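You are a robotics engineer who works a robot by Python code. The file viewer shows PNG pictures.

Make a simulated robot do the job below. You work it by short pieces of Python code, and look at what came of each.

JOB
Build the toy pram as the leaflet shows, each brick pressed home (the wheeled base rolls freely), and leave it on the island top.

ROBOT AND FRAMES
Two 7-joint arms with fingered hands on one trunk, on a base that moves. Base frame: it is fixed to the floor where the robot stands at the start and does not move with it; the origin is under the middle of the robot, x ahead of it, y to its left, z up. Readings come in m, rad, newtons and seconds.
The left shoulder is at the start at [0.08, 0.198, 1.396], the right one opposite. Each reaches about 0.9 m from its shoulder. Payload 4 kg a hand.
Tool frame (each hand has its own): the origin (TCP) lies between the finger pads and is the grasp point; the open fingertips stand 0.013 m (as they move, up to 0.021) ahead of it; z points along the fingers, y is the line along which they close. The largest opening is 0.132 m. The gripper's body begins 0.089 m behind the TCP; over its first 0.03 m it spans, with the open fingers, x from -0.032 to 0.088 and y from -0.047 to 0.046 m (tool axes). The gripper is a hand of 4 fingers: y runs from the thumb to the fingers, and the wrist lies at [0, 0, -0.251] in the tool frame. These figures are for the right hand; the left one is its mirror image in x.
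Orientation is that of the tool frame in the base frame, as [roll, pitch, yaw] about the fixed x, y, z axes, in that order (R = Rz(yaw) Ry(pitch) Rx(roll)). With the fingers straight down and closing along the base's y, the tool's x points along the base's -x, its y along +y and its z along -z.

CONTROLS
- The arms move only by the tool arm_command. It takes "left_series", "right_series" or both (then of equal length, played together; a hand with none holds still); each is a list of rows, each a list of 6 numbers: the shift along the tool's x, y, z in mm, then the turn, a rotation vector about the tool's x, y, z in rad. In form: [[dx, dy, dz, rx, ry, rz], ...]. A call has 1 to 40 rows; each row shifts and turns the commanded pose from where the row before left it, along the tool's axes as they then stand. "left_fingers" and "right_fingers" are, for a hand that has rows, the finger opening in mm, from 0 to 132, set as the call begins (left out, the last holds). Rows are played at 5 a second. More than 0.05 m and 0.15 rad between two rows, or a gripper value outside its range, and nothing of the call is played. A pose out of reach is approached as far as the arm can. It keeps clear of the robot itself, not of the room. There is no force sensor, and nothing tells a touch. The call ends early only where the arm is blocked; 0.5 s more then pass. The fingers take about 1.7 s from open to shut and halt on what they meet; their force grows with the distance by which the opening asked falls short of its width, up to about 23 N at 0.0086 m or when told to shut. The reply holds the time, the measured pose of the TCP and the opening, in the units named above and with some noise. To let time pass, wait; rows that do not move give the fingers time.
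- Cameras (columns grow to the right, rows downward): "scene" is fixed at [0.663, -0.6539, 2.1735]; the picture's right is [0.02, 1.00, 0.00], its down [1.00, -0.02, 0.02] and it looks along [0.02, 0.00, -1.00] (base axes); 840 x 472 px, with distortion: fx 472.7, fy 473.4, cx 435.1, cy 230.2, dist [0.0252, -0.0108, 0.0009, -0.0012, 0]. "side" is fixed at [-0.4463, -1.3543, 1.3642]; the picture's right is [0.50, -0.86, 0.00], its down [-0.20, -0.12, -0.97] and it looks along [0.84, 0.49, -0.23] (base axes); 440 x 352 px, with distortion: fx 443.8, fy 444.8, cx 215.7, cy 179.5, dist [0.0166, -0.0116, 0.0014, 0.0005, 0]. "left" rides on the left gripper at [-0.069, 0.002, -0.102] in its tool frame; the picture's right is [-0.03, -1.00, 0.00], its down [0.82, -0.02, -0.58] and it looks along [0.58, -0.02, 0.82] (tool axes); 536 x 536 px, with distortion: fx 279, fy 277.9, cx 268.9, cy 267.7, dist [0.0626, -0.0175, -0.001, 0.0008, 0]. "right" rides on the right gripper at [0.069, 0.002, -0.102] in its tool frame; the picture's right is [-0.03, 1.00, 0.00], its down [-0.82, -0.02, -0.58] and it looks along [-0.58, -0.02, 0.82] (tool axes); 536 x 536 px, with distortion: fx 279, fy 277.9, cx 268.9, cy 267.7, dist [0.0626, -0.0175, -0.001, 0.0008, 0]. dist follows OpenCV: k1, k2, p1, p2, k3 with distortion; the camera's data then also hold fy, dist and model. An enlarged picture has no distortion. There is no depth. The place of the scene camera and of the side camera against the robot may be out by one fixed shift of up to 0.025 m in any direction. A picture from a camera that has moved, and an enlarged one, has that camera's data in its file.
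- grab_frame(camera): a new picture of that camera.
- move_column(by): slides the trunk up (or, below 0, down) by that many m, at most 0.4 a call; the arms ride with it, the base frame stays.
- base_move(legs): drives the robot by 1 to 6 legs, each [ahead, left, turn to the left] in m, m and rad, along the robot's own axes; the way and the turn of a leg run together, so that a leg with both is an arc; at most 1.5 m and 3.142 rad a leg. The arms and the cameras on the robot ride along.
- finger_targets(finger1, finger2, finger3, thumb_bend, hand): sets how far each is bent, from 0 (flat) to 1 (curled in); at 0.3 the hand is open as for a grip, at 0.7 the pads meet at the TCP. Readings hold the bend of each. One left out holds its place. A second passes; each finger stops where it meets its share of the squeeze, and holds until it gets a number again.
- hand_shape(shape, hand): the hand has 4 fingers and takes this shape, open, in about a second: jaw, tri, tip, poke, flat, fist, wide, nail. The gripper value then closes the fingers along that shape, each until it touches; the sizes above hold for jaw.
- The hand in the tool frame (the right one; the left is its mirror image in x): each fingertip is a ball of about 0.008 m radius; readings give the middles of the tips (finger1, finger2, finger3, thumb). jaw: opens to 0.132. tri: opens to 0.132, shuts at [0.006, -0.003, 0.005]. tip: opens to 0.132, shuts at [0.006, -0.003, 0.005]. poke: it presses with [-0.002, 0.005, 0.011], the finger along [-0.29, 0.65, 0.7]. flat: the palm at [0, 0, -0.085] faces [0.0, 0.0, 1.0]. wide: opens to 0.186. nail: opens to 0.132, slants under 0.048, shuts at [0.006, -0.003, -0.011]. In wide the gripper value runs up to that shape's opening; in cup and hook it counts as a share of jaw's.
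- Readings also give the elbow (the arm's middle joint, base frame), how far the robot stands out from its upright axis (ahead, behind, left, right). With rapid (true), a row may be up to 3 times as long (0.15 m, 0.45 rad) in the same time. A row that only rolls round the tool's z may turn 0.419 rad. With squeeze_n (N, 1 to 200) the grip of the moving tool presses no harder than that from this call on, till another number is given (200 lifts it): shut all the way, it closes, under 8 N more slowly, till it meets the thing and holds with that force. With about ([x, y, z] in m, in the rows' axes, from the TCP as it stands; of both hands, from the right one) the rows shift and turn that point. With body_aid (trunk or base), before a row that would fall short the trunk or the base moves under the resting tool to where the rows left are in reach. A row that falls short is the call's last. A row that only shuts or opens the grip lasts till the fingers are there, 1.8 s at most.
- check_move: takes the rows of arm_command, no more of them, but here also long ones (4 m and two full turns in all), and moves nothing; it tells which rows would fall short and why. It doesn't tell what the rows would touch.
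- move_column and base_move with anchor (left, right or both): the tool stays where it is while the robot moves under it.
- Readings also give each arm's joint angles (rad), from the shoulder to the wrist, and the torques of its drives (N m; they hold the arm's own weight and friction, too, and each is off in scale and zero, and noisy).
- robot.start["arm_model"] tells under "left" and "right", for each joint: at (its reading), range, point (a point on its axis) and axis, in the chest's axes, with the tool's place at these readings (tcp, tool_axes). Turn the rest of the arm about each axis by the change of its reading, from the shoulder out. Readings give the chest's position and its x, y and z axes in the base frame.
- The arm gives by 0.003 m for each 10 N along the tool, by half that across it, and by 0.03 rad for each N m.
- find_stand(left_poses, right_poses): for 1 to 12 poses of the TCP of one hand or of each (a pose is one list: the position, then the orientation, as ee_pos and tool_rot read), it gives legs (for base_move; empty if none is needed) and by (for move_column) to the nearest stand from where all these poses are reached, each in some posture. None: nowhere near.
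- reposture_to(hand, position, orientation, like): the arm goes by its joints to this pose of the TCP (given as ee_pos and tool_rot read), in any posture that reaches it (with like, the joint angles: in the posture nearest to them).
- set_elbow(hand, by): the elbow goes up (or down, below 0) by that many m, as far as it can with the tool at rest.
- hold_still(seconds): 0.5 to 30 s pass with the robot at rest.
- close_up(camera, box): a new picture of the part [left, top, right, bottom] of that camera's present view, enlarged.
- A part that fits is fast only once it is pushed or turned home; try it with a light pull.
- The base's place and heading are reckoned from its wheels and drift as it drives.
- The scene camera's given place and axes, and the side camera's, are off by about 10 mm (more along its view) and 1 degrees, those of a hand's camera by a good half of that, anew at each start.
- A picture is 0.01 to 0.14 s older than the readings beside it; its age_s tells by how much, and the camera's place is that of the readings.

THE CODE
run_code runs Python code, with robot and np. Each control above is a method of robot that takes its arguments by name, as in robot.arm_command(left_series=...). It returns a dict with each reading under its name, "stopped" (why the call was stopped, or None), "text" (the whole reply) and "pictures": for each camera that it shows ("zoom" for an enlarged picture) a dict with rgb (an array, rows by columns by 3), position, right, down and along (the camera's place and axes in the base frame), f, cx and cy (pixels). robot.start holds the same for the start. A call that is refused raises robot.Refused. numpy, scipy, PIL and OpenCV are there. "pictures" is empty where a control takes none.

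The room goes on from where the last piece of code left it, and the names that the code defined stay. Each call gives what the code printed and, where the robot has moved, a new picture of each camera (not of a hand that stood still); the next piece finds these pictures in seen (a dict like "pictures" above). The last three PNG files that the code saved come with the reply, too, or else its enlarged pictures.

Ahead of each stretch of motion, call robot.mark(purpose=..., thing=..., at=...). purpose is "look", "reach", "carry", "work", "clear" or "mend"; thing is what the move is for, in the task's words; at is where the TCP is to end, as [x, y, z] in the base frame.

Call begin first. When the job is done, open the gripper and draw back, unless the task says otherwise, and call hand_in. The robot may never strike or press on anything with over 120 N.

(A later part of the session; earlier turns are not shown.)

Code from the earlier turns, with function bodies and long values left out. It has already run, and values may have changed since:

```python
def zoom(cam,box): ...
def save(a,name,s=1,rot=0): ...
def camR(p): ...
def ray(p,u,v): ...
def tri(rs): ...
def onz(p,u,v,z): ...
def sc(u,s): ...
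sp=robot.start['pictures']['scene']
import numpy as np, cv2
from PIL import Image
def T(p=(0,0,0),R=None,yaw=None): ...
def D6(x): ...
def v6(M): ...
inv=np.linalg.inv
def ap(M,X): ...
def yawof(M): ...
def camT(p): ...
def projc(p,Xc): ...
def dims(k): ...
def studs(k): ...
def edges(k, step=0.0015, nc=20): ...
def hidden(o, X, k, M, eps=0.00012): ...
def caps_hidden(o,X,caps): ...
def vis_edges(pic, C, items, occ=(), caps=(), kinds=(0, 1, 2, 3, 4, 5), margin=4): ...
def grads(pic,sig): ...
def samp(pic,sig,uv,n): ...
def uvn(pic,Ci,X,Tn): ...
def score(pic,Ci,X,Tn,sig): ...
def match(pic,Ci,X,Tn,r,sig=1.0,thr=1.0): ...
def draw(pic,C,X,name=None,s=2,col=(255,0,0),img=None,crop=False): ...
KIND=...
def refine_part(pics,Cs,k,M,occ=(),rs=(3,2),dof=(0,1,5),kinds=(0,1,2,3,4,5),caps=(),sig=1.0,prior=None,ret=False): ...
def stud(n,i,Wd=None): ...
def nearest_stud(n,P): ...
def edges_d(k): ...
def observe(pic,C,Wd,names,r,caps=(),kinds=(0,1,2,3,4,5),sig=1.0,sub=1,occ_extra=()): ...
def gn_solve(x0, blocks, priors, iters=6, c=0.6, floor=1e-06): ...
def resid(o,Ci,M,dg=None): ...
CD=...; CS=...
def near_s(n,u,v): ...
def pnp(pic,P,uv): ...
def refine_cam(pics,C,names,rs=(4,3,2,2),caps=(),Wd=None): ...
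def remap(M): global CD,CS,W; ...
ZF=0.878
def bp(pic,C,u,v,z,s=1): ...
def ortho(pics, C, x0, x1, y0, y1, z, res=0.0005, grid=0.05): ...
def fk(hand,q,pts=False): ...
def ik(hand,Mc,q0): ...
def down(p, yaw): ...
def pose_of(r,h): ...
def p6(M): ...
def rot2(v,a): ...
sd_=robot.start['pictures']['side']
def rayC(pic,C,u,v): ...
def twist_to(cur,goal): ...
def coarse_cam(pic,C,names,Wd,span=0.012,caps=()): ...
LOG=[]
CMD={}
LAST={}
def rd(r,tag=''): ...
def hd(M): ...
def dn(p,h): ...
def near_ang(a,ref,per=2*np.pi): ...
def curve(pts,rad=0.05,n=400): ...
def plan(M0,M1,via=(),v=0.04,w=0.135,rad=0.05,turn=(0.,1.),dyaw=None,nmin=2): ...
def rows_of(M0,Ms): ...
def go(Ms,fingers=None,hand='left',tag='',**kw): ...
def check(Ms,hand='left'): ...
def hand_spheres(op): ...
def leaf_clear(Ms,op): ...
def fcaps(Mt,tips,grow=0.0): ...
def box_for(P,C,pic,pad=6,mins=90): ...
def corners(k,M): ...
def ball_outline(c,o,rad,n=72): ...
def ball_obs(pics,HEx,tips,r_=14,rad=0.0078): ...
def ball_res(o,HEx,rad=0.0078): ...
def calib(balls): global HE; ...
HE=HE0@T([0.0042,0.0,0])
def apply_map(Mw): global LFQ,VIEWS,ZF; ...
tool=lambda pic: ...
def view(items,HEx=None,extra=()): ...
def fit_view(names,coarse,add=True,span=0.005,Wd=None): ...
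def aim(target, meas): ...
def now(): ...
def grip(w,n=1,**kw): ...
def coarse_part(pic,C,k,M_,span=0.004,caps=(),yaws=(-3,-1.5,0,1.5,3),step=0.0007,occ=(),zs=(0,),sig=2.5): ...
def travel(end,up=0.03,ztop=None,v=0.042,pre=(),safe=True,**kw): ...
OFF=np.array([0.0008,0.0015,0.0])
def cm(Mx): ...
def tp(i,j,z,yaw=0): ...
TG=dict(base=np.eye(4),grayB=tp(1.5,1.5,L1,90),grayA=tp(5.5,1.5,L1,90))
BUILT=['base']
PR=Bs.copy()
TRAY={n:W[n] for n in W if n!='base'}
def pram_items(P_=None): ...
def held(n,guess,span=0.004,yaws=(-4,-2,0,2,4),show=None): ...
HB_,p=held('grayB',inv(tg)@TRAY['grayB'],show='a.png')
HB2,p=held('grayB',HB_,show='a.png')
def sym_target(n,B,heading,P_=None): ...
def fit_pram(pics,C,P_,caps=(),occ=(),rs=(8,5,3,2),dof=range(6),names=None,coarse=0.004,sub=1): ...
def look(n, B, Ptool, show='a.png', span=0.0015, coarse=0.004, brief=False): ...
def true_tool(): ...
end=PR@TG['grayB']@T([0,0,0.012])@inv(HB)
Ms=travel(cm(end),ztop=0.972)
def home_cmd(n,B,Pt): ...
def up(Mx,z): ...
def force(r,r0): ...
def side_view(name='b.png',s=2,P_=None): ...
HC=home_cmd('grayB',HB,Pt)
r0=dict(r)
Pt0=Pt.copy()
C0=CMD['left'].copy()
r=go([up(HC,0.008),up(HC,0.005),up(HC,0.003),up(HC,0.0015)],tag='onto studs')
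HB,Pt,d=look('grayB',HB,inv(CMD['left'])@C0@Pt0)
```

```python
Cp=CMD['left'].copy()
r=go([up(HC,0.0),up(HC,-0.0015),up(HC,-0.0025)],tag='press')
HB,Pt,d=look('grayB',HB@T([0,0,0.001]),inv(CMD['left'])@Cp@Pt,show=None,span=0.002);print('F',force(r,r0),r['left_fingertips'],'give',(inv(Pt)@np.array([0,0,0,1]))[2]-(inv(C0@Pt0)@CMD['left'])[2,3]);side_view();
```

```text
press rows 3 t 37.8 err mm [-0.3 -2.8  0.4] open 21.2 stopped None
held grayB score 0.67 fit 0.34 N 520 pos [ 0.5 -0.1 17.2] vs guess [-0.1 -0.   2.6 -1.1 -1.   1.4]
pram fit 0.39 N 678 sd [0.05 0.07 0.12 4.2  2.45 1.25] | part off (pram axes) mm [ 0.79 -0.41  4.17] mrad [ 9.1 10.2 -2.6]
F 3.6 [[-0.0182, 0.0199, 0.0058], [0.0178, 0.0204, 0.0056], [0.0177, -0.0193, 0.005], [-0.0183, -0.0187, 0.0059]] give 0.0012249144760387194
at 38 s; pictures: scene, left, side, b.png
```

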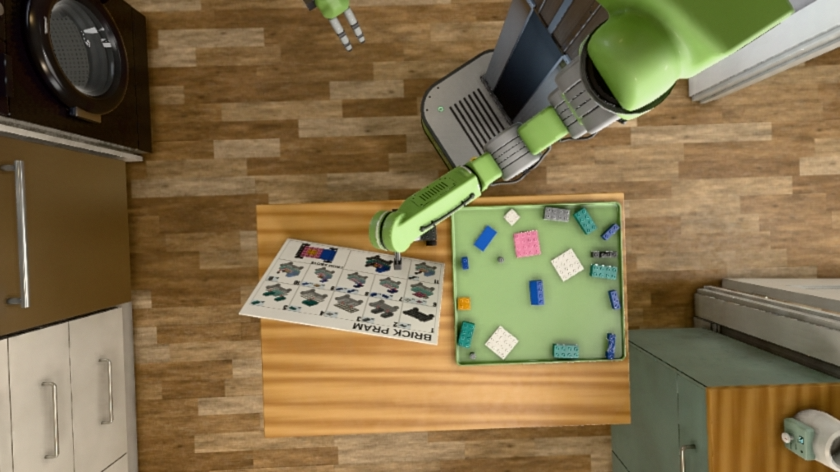

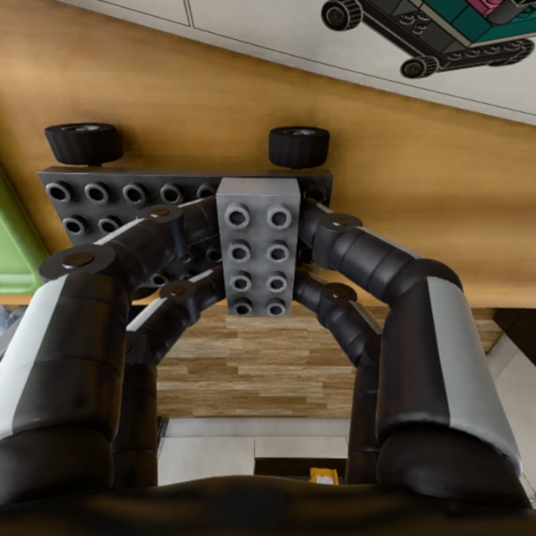

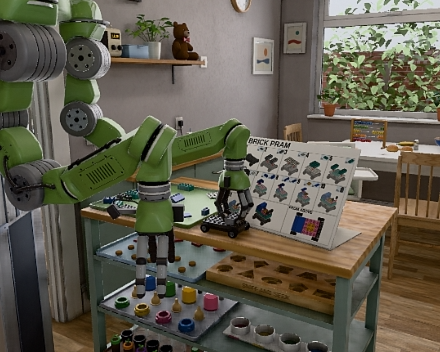

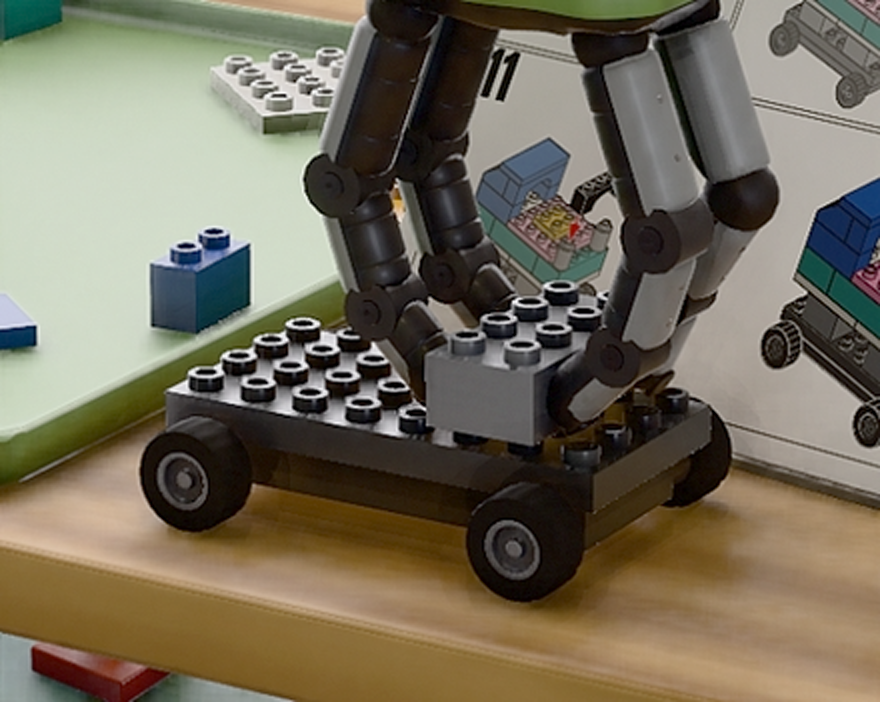

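```python
robot.mark(purpose='mend',thing='grey 2x4 brick',at=[float(v) for v in CMD['left'][:3,3]])
PRm=C0@Pt0
print('base moved?',v6(inv(PRm)@CMD['left']@Pt))
Cp=CMD['left'].copy();sh=PR[:3,:3]@np.r_[-d[0],-d[1],0]
r=go([up(Cp,0.003),T(sh)@up(Cp,0.0035)],tag='lift, centre')
HB,Pt,d=look('grayB',HB,inv(CMD['left'])@PRm,show=None,span=0.002);print('F',force(r,r0),v6(inv(PRm)@CMD['left']@Pt));side_view();
```

```text
base moved? [-0.0008  0.0002 -0.0011 -0.0059 -0.004   0.0047]
lift, centre rows 2 t 38.5 err mm [-1.3 -1.3 -1.3] open 21.2 stopped None
held grayB score 0.68 fit 0.33 N 520 pos [ 0.5 -0.1 17.8] vs guess [ 0.  -0.  -0.6 -0.4 -0.2  0.3]
pram fit 0.44 N 717 sd [0.05 0.07 0.11 4.23 2.29 1.15] | part off (pram axes) mm [-0.29 -0.38  5.46] mrad [14.1 11.   0.5]
F -0.1 [-0.0005  0.0004  0.0005 -0.0111 -0.0045  0.0019]
at 38 s; pictures: scene, side, b.png
```

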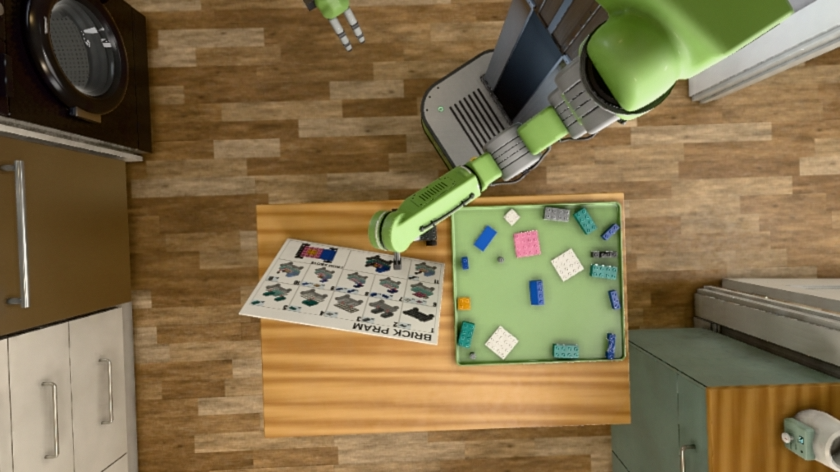

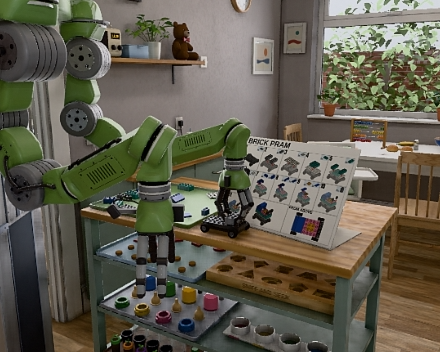

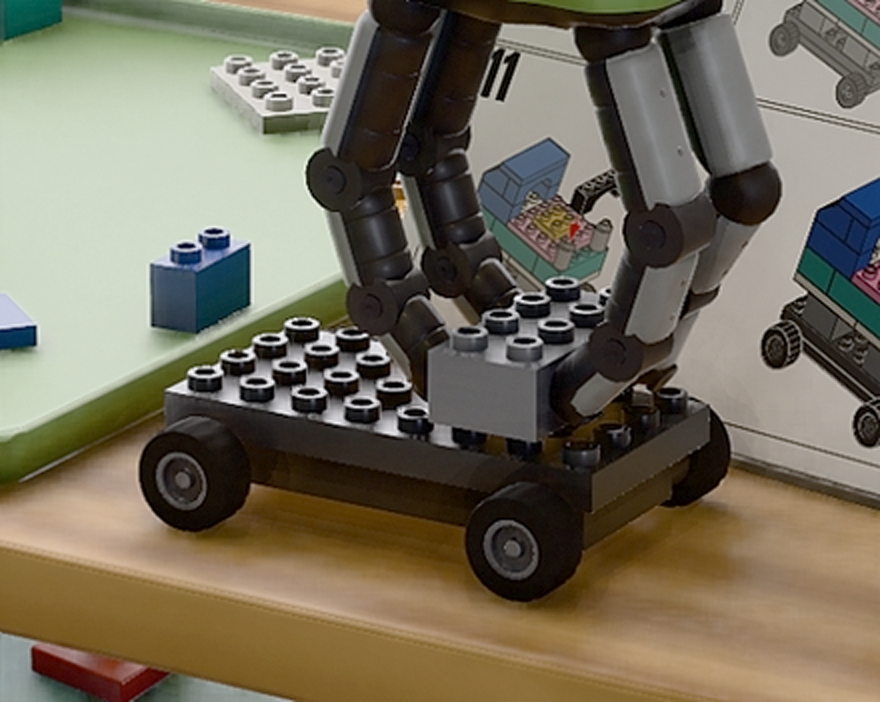

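```python
robot.mark(purpose='work',thing='grey 2x4 brick',at=[float(v) for v in CMD['left'][:3,3]-[0,0,0.004]])
Cp=CMD['left'].copy();sh=PR[:3,:3]@np.r_[0.0001,0.0003,0];PRm=Cp@Pt
r=go([T(sh)@up(Cp,-0.001),T(sh)@up(Cp,-0.0025),T(sh)@up(Cp,-0.004)],tag='down')
HB,Pt,d=look('grayB',HB,inv(CMD['left'])@PRm,show=None,span=0.002);print('F',force(r,r0),v6(inv(PRm)@CMD['left']@Pt));side_view();
```

```text
down rows 3 t 39.3 err mm [-1.5 -1.9  0.5] open 21.2 stopped None
held grayB score 0.66 fit 0.34 N 524 pos [ 0.6 -0.1 17.3] vs guess [-0.1  0.1  0.5  3.7  1.4  3.1]
pram fit 0.47 N 734 sd [0.05 0.07 0.11 4.14 2.3  1.2 ] | part off (pram axes) mm [-0.3   0.01  3.76] mrad [13.5  8.3  7. ]
F 2.5 [ 0.0002 -0.0001 -0.0018  0.0019 -0.001  -0.0035]
at 39 s; pictures: scene, side, b.png
```

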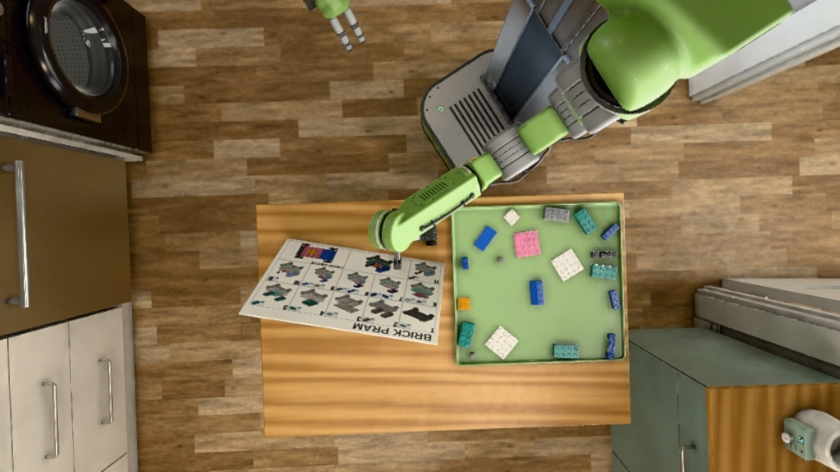

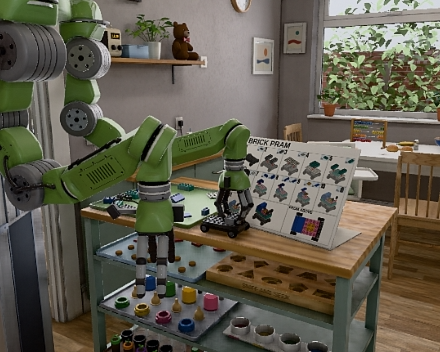

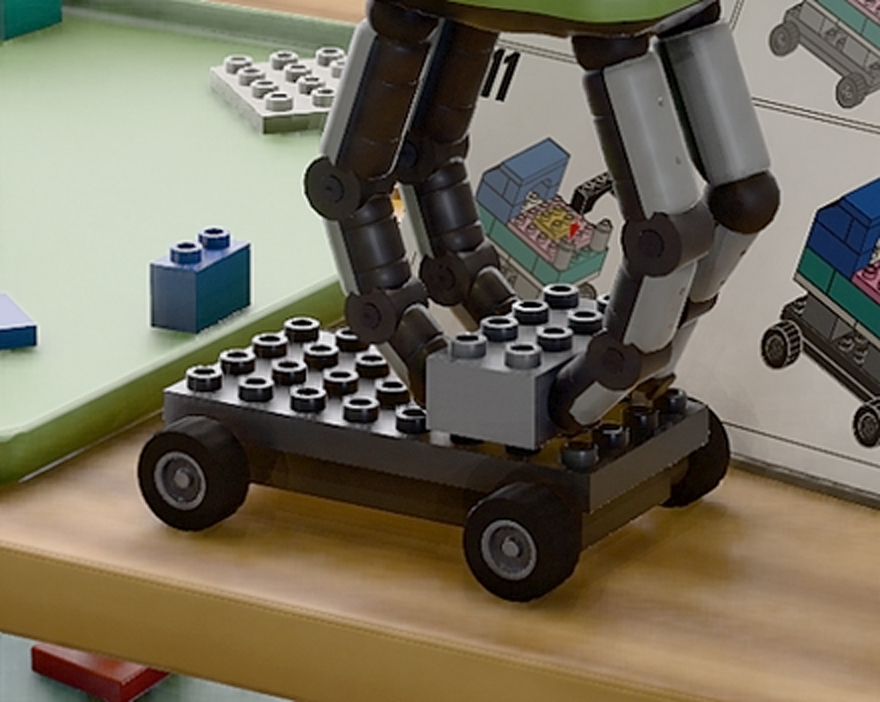

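```python
PRm=CMD['left']@Pt; PRm[2,3]=(C0@Pt0)[2,3]; PRm=T(PRm[:3,3],yaw=yawof(PRm))   # pram in the commanded frame
ztop=PRm[2,3]+TG['grayB'][2,3]+0.0192+0.0045
ctr=(PRm@TG['grayB'])[:3,3];hh=near_ang(yawof(PRm@TG['grayB']),0,np.pi)
def pz(z): return dn([ctr[0],ctr[1],ztop+0.013+z],hh)
Cp=CMD['left'].copy()
r=go([Cp,up(Cp,0.001)]+plan(up(Cp,0.001),pz(0.009),v=0.014),fingers=40,tag='let go')
r0=dict(r)
B_,p=held('grayB',inv(CMD['left'])@PRm@TG['grayB']@T([0,0,0.004]),span=0.002)
HB,Pt,d=look('grayB',B_,inv(CMD['left'])@PRm,show=None)
r=go([pz(0.009)]*2+[pz(0.008),pz(0.005),pz(0.002),pz(0.0)],fingers=0,tag='press');print(r['left_fingertips'],'F',force(r,r0))
HB,Pt,d=look('grayB',inv(CMD['left'])@PRm@TG['grayB']@T([0,0,0.003]),inv(CMD['left'])@PRm,show='a.png',span=0.002);side_view();
```

```text
let go rows 6 t 41.6 err mm [-0.4 -1.8 -0.2] open 40.1 stopped None
held grayB score 0.24 fit 0.38 N 290 pos [-0.   1.9 42.1] vs guess [ 0.   1.9 -0.4 -4.4  3.1  3.5]
held grayB score 0.54 fit 0.33 N 558 pos [ 0.1  3.8 42.3] vs guess [-0.1  1.9 -0.2  0.9  4.2 -1.1]
pram fit 0.40 N 1326 sd [0.03 0.05 0.09 2.27 1.93 0.86] | part off (pram axes) mm [-0.13  0.25  3.48] mrad [6.  6.7 1.7]
press rows 6 t 44.7 err mm [ 0.  -4.6  3.3] open 0.2 stopped None
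[[-0.0178, 0.0049, 0.0067], [0.0182, 0.0058, 0.004], [0.018, -0.0035, 0.004], [-0.0186, -0.0041, 0.0052]] F 10.4
held grayB score 0.08 fit 0.33 N 91 pos [ 0.   0.7 37.9] vs guess [ -0.    0.7  -4.2 -47.1 -20.9  49.6]
pram fit 0.81 N 584 sd [0.12 0.12 0.31 7.74 4.24 1.58] | part off (pram axes) mm [-3.6   3.61 -2.87] mrad [-39.2  38.3  18.3]
at 45 s; pictures: scene, left, side, a.png, b.png
```

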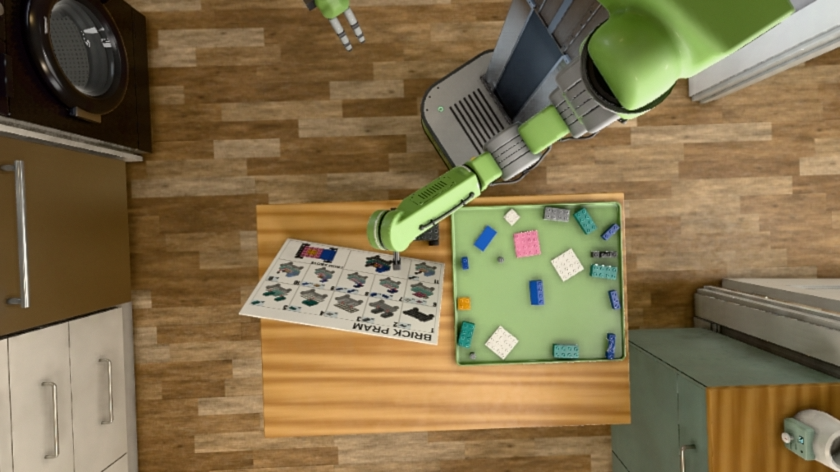

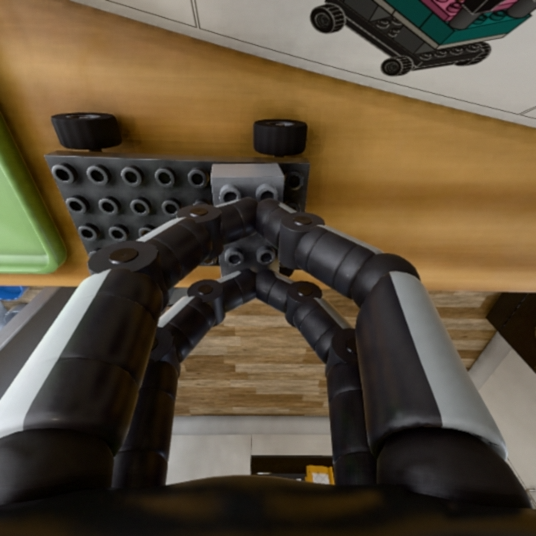

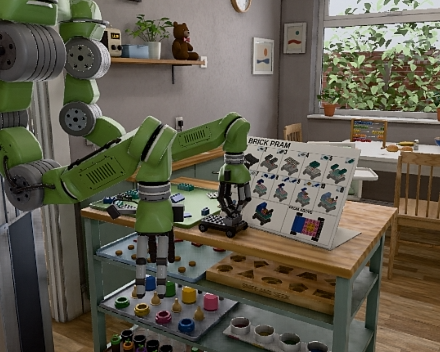

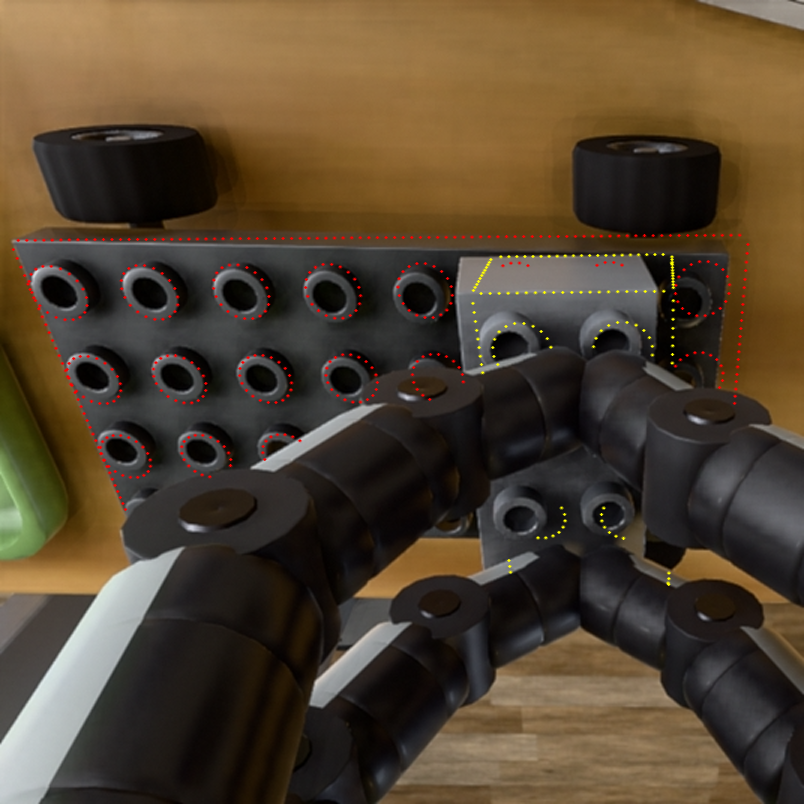

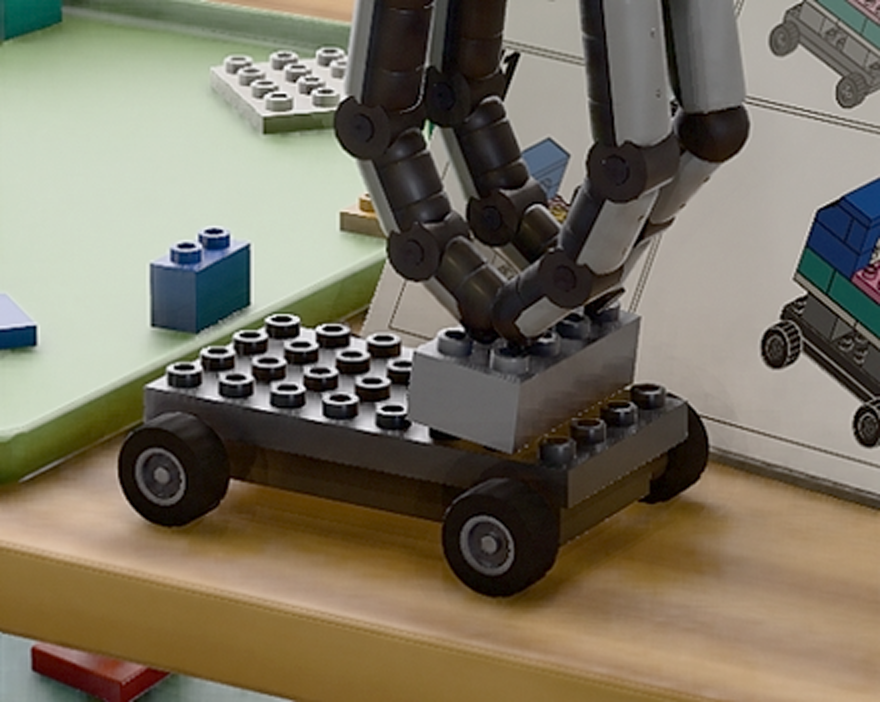

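```python
robot.mark(purpose='mend',thing='grey 2x4 brick',at=[float(v) for v in CMD['left'][:3,3]+[0,0.007,0]])
sh=T([0,0.005,0])
r=go([pz(0.004),pz(0.008),sh@pz(0.009)],fingers=3,tag='ease off');print(r['left_fingertips'],'F',force(r,r0))
f=robot.grab_frame(camera='left')['pictures']['left'];caps=fcaps(np.eye(4),LAST['left_fingertips'],-0.0005)
Pg=inv(CMD['left'])@T([0,0.007,0])@PRm
q=zoom('left',box_for(corners(KIND['base'],Pg),HE,f,pad=14))
Pt,e,N,sd=fit_pram([q],HE,Pg,caps,[(KIND['grayB'],Pg@TG['grayB']@T([0,0,0.002]))],coarse=0.006);print(e,N,v6(inv(PRm)@CMD['left']@Pt))
X,Tn,K=vis_edges(q,HE,[(KIND['base'],Pt),(KIND['grayB'],Pt@TG['grayB'])],(),caps,kinds=(0,2));draw(q,HE,X,'a.png',1.5);side_view();
```

```text
ease off rows 3 t 45.8 err mm [-1.8 -2.1 -1.1] open 1.2 stopped None
[[-0.0173, 0.0087, 0.0059], [0.0177, 0.0085, 0.0052], [0.0178, -0.0096, 0.0045], [-0.018, -0.0093, 0.0055]] F 0.4
0.2775540367966448 737 [ 0.0066 -0.0007 -0.0001  0.0015 -0.0032  0.001 ]
at 46 s; pictures: scene, left, side, a.png, b.png
```

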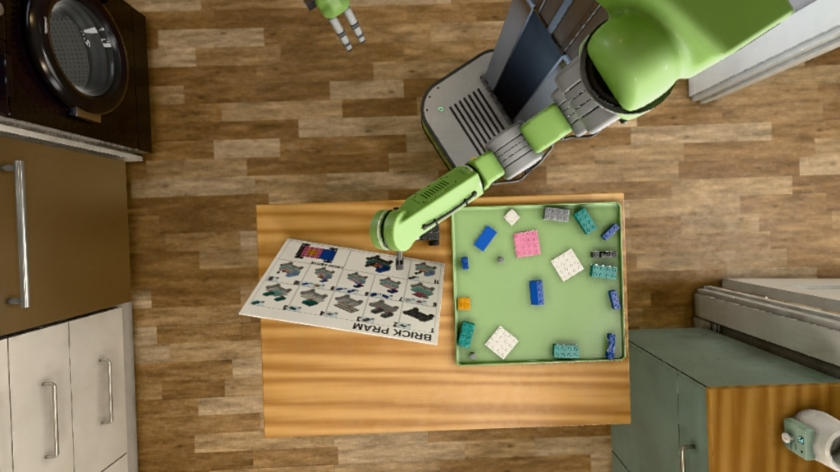

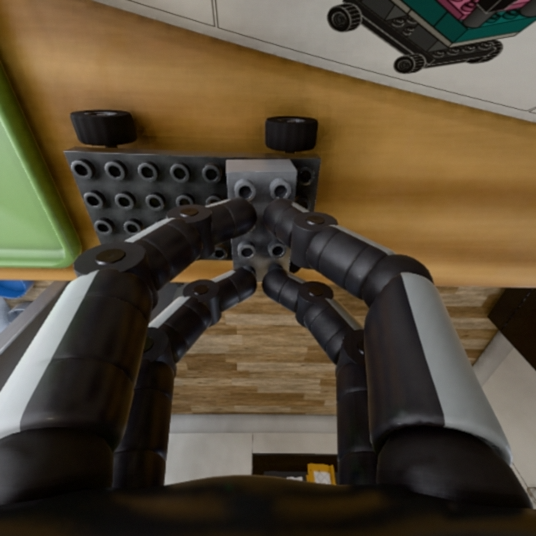

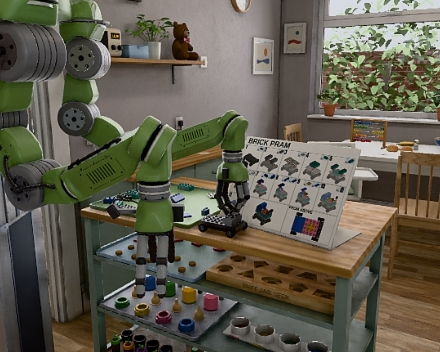

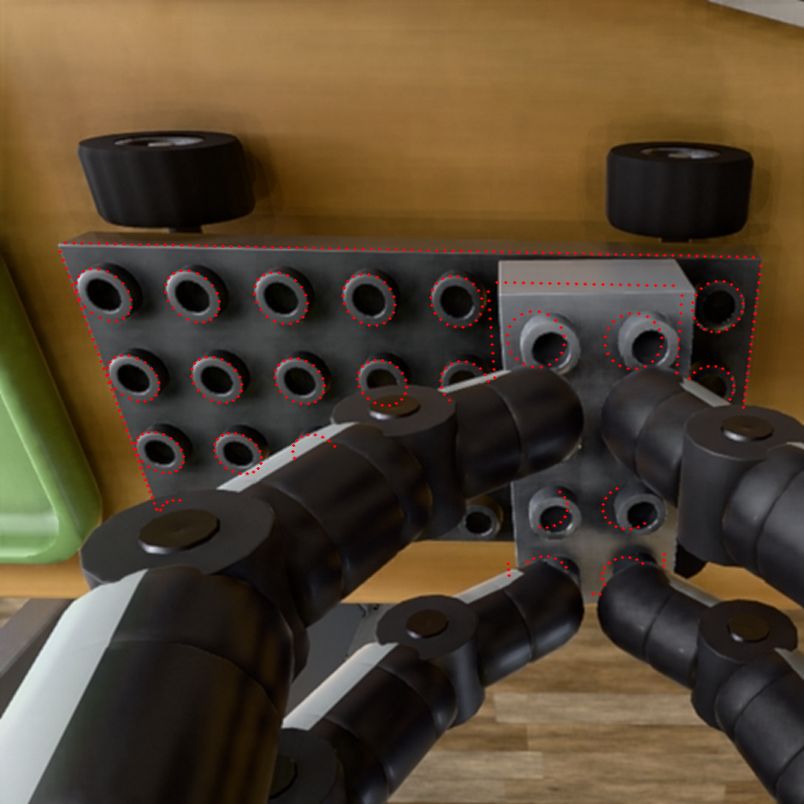

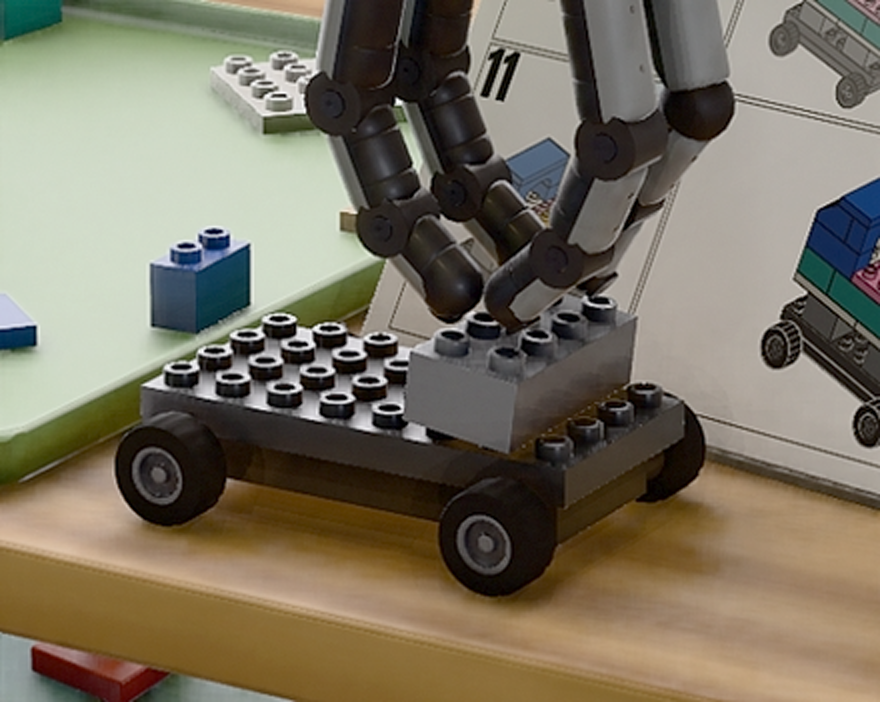

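```python
def level(Mx,z=None):
    Mx=T(Mx[:3,3],yaw=yawof(Mx))
    if z is not None: Mx[2,3]=z
    return Mx
PRm=level(CMD['left']@Pt);ctr=(PRm@TG['grayB'])[:3,3];hh=near_ang(yawof(PRm@TG['grayB']),0,np.pi);r0=dict(r)
robot.mark(purpose='work',thing='grey 2x4 brick',at=[float(v) for v in pz(0)[:3,3]])
r=go([pz(0.007),pz(0.004),pz(0.001),pz(-0.002),pz(-0.004)],tag='press');print(r['left_fingertips'],'F',force(r,r0));side_view();
```

```text
press rows 5 t 47.3 err mm [-1.4 -3.4  7. ] open 4.0 stopped None
[[-0.0178, 0.0083, 0.0054], [0.0177, 0.0085, 0.0052], [0.0186, -0.0084, 0.0045], [-0.0176, -0.0083, 0.0036]] F 12.6
at 47 s; pictures: scene, left, side, b.png
```

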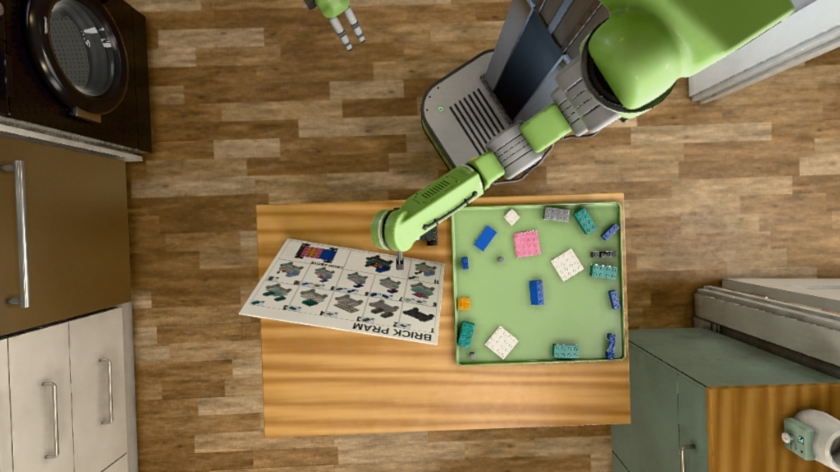

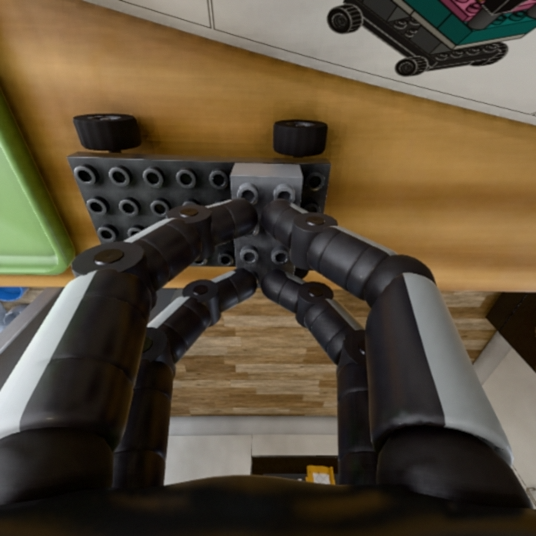

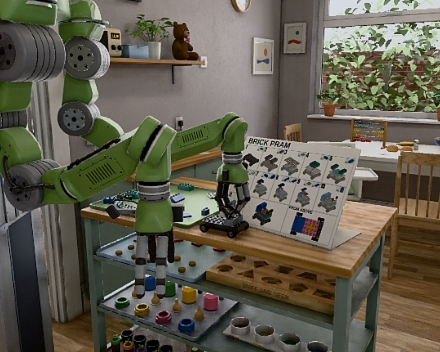

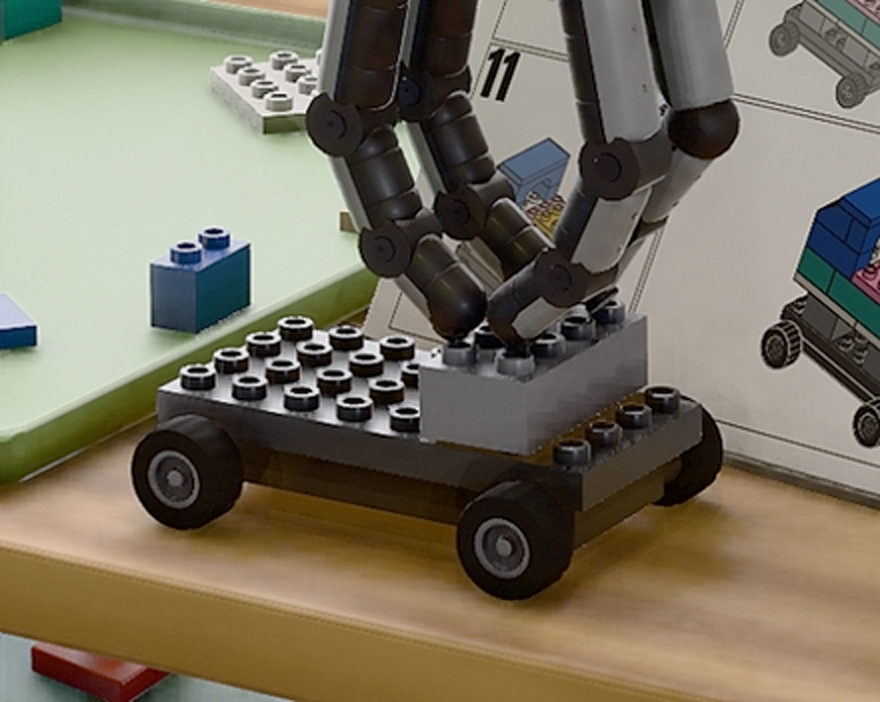

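```python
def seat(n,Pguess,show='a.png',zg=0.0,span=0.006):
    # part n sitting on the pram (not held): fit whole, then the part alone
    global BUILT
    f=robot.grab_frame(camera='left')['pictures']['left'];caps=fcaps(np.eye(4),LAST['left_fingertips'],-0.0005)
    Bg=Pguess@TG[n]@T([0,0,zg])
    allc=np.vstack([corners(KIND[n],Bg),corners(KIND['base'],Pguess)]+[corners(k,M_) for k,M_ in pram_items(Pguess)[-4:]]);allc=allc[ap(inv(HE),allc)[:,2]>0.03]
    q=zoom('left',box_for(allc,HE,f,pad=12));p=zoom('left',box_for(corners(KIND[n],Bg),HE,f,pad=20))
    keep=list(BUILT);BUILT=[b for b in BUILT if b!=n];T0=TG[n].copy()
    try:
        TG[n]=T0@T([0,0,zg]);BUILT=BUILT+[n]
        Pt,e,N,sd=fit_pram([q],HE,Pguess,caps,coarse=span,rs=(8,5));TG[n]=T0;BUILT=BUILT[:-1]
        Bg=Pt@T0@T([0,0,zg])
        Pt,e,N,sd=fit_pram([q,p],HE,Pt,caps,[(KIND[n],Bg)],coarse=0,rs=(6,4,3,2))
        Bg=Pt@T0@T([0,0,zg]);occ=pram_items(Pt)
        s_,B=coarse_part(p,HE,KIND[n],Bg,0.0008,caps,(-1,0,1),0.0004,occ,zs=(-.002,-.001,0,.001,.002))
        B,e2,N2=refine_part([p],[HE],KIND[n],B,occ,rs=(8,5,3,2),dof=range(6) if KIND[n][0]!='round' else range(5),caps=caps)
    finally: BUILT=keep;TG[n]=T0
    d=v6(inv(Pt)@B@inv(TG[n])@T(TG[n][:3,3]));d[:3]-=TG[n][:3,3]
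    print('seat',n,'pram %.2f/%d part %.2f %.2f/%d'%(e,N,s_,e2,N2),'off mm',np.round(d[:3]*1000,2),'mrad',np.round(d[3:]*1000,1))
    if show:
        X,Tn,K=vis_edges(q,HE,occ,[(KIND[n],B)],caps,kinds=(0,2));img=draw(q,HE,X,None,1.5)
        X,Tn,K=vis_edges(q,HE,[(KIND[n],B)],occ,caps,kinds=(0,2,3,4));draw(q,HE,X,show,1.5,(255,255,0),img)
    return B,Pt,d
B_,Pt,d=seat('grayB',inv(up(CMD['left'],0.006))@T([0,-0.005,0])@PRm)
print(v6(inv(PRm)@CMD['left']@Pt))
a=zoom('side',[222,208,222+36,208+29]);save((255*(a['rgb']/255.)**0.6).astype(np.uint8),'b.png',2)
```

```text
seat grayB pram 0.31/920 part 0.53 0.32/217 off mm [-0.14  0.38  1.28] mrad [ 4.1 27.2  0.1]
[-0.0028  0.0001 -0.0071  0.0035 -0.0088  0.0001]
at 47 s; pictures: a.png, b.png
```

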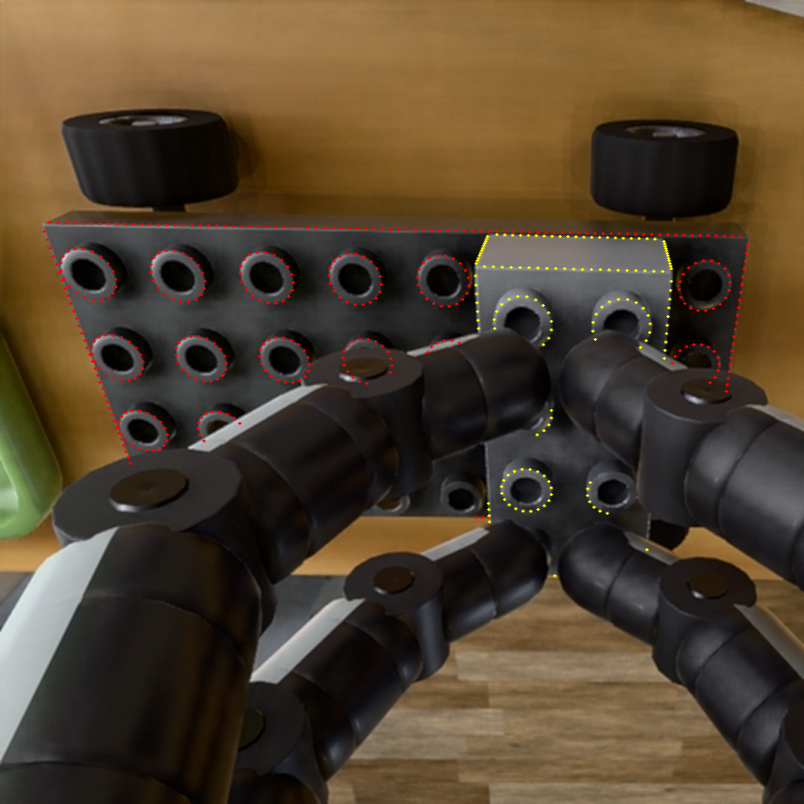

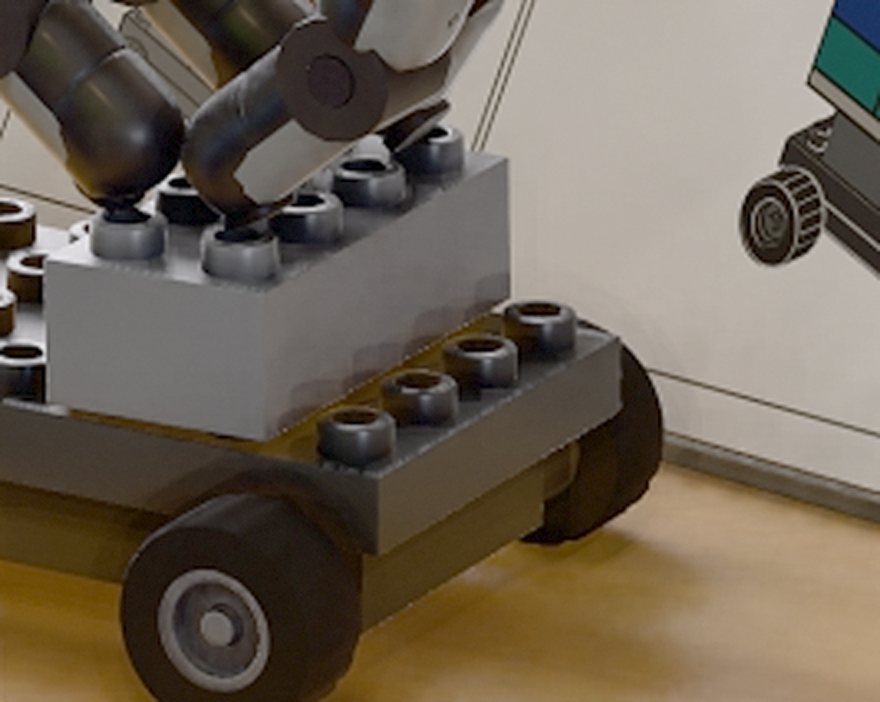

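```python
Pw=CMD['left']@Pt;Cp=CMD['left'].copy()
r=go([pz(-0.006),pz(-0.008),pz(-0.009)],tag='press');print(r['left_fingertips'],'F',force(r,r0))
B_,Pt,d=seat('grayB',T([0,0,-0.001])@Pt,show=None)
print(v6(inv(PRm)@CMD['left']@Pt))
a=zoom('side',[222,208,222+36,208+29]);save((255*(a['rgb']/255.)**0.6).astype(np.uint8),'b.png',2)
```

```text
press rows 3 t 48.6 err mm [-2.3 -4.  11.5] open 2.6 stopped None
[[-0.0178, 0.01, 0.005], [0.0177, 0.0085, 0.0052], [0.0181, -0.009, 0.0059], [-0.0185, -0.0091, 0.005]] F 20.9
seat grayB pram 0.34/923 part 0.59 0.35/224 off mm [-0.1   0.35 -0.27] mrad [ 8.4  1.2 -0.8]
[-0.0031  0.0004 -0.0111  0.0088 -0.0138  0.0005]
at 49 s; pictures: scene, side, b.png
```

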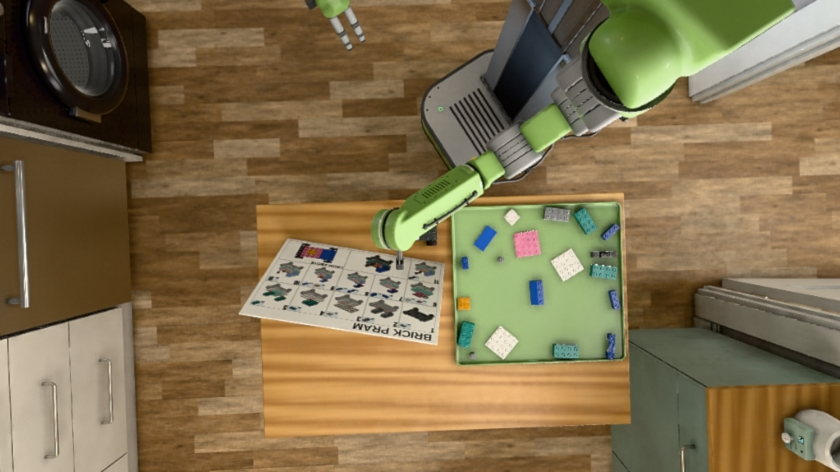

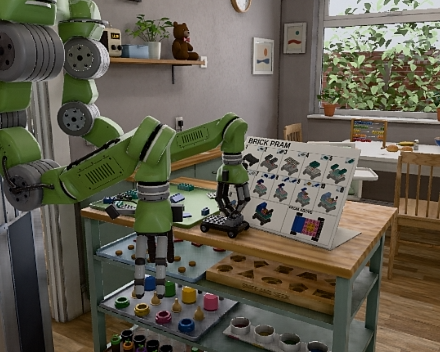

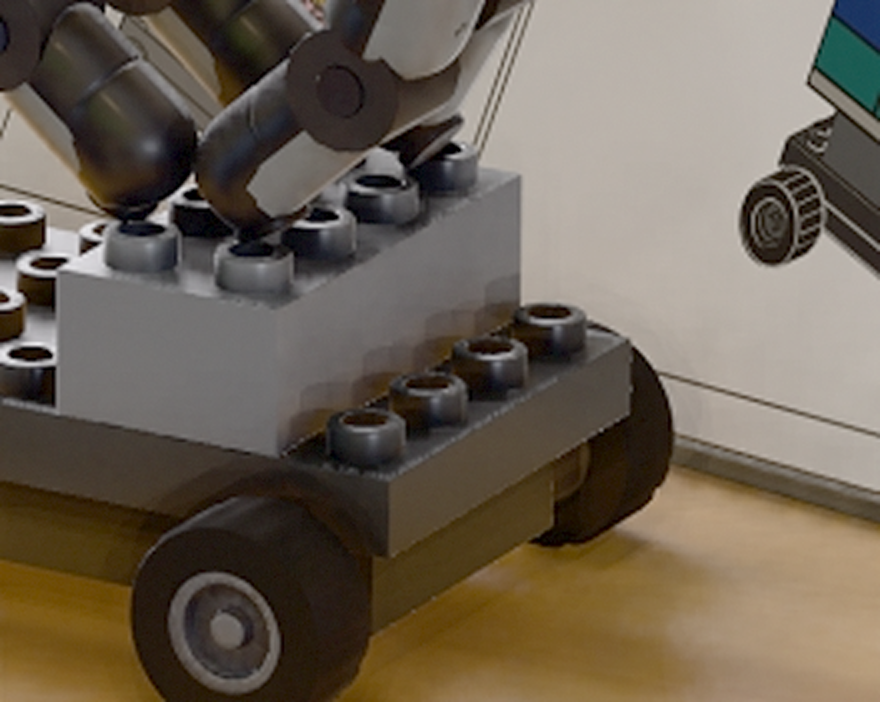

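```python
BUILT.append('grayB');TRAY.pop('grayB')
def pram_scene(show=None,span=0.012):
    global PR
    ps=zoom('scene',box_for(np.vstack([corners(KIND['base'],PR),corners(KIND['base'],PR@T([0,0,0.07]))]),CS,sp,pad=14))
    X,Tn,K=vis_edges(ps,CS,pram_items(),kinds=(0,1,2));Xl=X[::2];Tl=Tn[::2];g=np.arange(-span,span+1e-6,0.0005)
    s=score(ps,inv(CS),Xl[None]+np.outer(g,PR[:3,0])[:,None],Tl[None],1.5);P_=PR@T([g[s.argmax()],0,0])
    P_,e,N,sd=fit_pram([ps],CS,P_,dof=(0,1,5),coarse=0.0012,rs=(4,3,2))
    print('scene pram: score %.2f fit %.2f/%d'%(s.max(),e,N),P_[:3,3],round(np.degrees(yawof(P_)),2));PR=P_
    if show:
        X,Tn,K=vis_edges(ps,CS,pram_items(),kinds=(0,2));draw(ps,CS,X,show,1.2)
    return ps
def tray_view(n,others=3):
    # true tool pose from the parts still in the tray
    f=robot.grab_frame(camera='left')['pictures']['left'];Tt=true_tool();C=Tt@HE;caps=fcaps(Tt,LAST['left_fingertips'])
    vis=[]
    for m in TRAY:
        pc=ap(inv(C),TRAY[m][:3,3])
        if pc[2]>0.04 and m!=n:
            uv=projc(f,pc)
            if 30<uv[0]<506 and 30<uv[1]<450 and not caps_hidden(C[:3,3],TRAY[m][None,:3,3],caps)[0]: vis.append((np.linalg.norm(pc),m))
    names=[n]+[m for _,m in sorted(vis)[:others]]
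    pics=[zoom('left',box_for(corners(KIND[m],TRAY[m]),C,f,pad=12)) for m in names]
    s_,B=coarse_part(pics[0],C,KIND[n],TRAY[n],0.0035,caps,(-1,0,1),zs=(-.001,0,.001))
    Cw=T(TRAY[n][:3,3]-B[:3,3])@C
    for r_ in(8,5,3,2):
        obs=[o for p in pics for o in observe(p,Cw,TRAY,names,r_,caps=caps)]
        pr=[(['c'],lambda x:v6(inv(Tt)@Cw@D6(x['c'])@inv(HE))/[.002,.002,.002,.003,.003,.004]*0.5)]
        x,sd,ar=gn_solve(dict(c=np.zeros(6)),[(['c'],lambda x,o=o:resid(o,inv(Cw@D6(x['c'])),TRAY[o['n']]),o['w']*.2) for o in obs],pr,3,c=max(.6,r_/4));Cw=Cw@D6(x['c'])
    B,e,N=refine_part(pics[:1],[Cw],KIND[n],TRAY[n],rs=(4,2),dof=(0,1) if KIND[n][0]=='round' else(0,1,5),caps=caps)
    TT=Cw@inv(HE);print('tray view',names,'score %.2f fit %.2f'%(s_,np.median(abs(np.concatenate(ar)))),'true-cmd',np.round((TT[:3,3]-CMD['left'][:3,3])*1000,1),np.round(v6(inv(CMD['left'])@TT)[3:]*1000,1),'part moved',np.round(v6(inv(TRAY[n])@B)[[0,1,5]]*1000,1))
    TRAY[n]=B;return TT,pics
def blank(): Image.fromarray(np.zeros((8,8,3),np.uint8)).save('n.png')
robot.mark(purpose='reach',thing='grey 2x4 brick',at=[*map(float,TRAY['grayA'][:2,3]),ZF+0.022])
hA=near_ang(yawof(TRAY['grayA']),1.4,np.pi)
pre=dn([*TRAY['grayA'][:2,3],ZF+0.055],hA)
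Ms=travel(cm(pre),ztop=0.972,pre=[pz(-0.005),pz(0.0),pz(0.005)]);print(len(Ms),leaf_clear(Ms,0.04),check(Ms))
```

```text
17 0.0606512772085421 left hand would fall short: row 11, 12, 13, 14 (row 11: the arm would meet the robot's body; short by 0.037 m and 0.14 rad; another posture of the arm reaches the last pose; with body_aid the robot looks for a place from which the rows are in reach)
left fingertips at the last pose, as now bent (base frame): [[0.666, -0.329, 0.932], [0.66, -0.364, 0.932], [0.677, -0.367, 0.932], [0.684, -0.332, 0.931]]
at 49 s; pictures: scene, side
```

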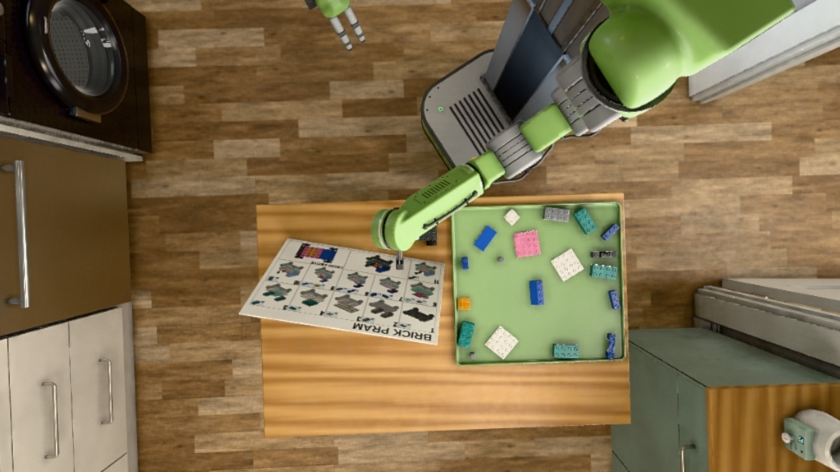

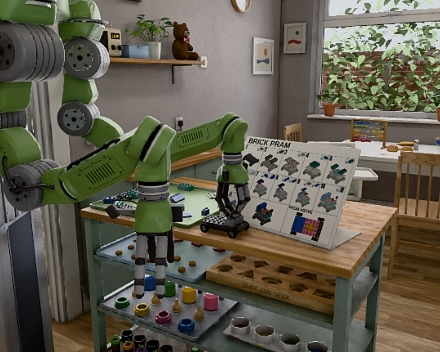

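```python
P0=[pz(-0.005),pz(0.0),pz(0.005)]
for xw,zt,ze in((0.74,0.972,0.055),(0.74,0.955,0.045),(0.76,0.96,0.045),(0.70,0.95,0.045)):
    pre=cm(dn([*TRAY['grayA'][:2,3],ZF+ze],hA));a=P0[-1][:3,3];b=pre[:3,3]
    Ms=P0+plan(P0[-1],pre,[[a[0],a[1],0.972],[xw,-0.55,zt],[xw,-0.42,zt-0.01],[b[0]+.01,b[1],b[2]+0.012]],rad=0.08,turn=(0.06,0.9))
    Ms+=[up(pre,-0.02),up(pre,0.022-ze)]
    print(xw,zt,len(Ms),check(Ms).split('\n')[0])
blank()
```

```text
0.74 0.972 20 every row is in reach
0.74 0.955 20 every row is in reach
0.76 0.96 20 every row is in reach
0.7 0.95 20 every row is in reach
at 49 s; pictures: scene, side, n.png
```

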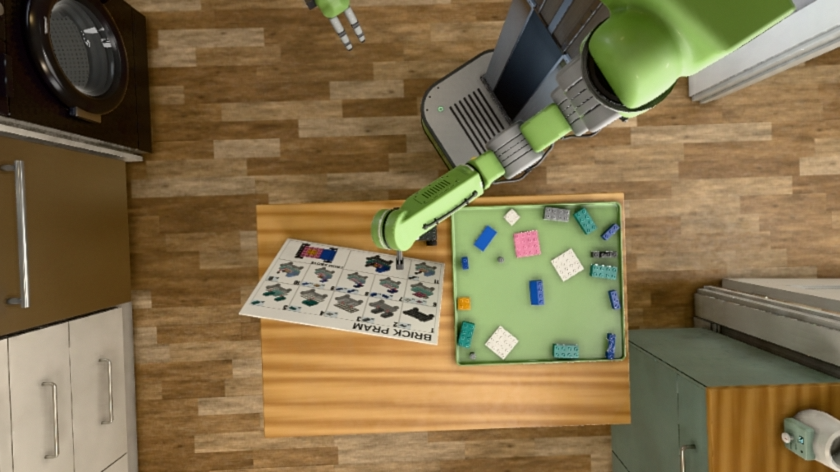

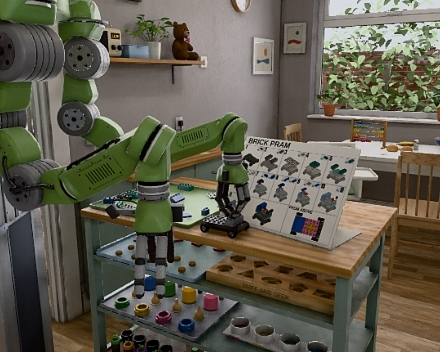

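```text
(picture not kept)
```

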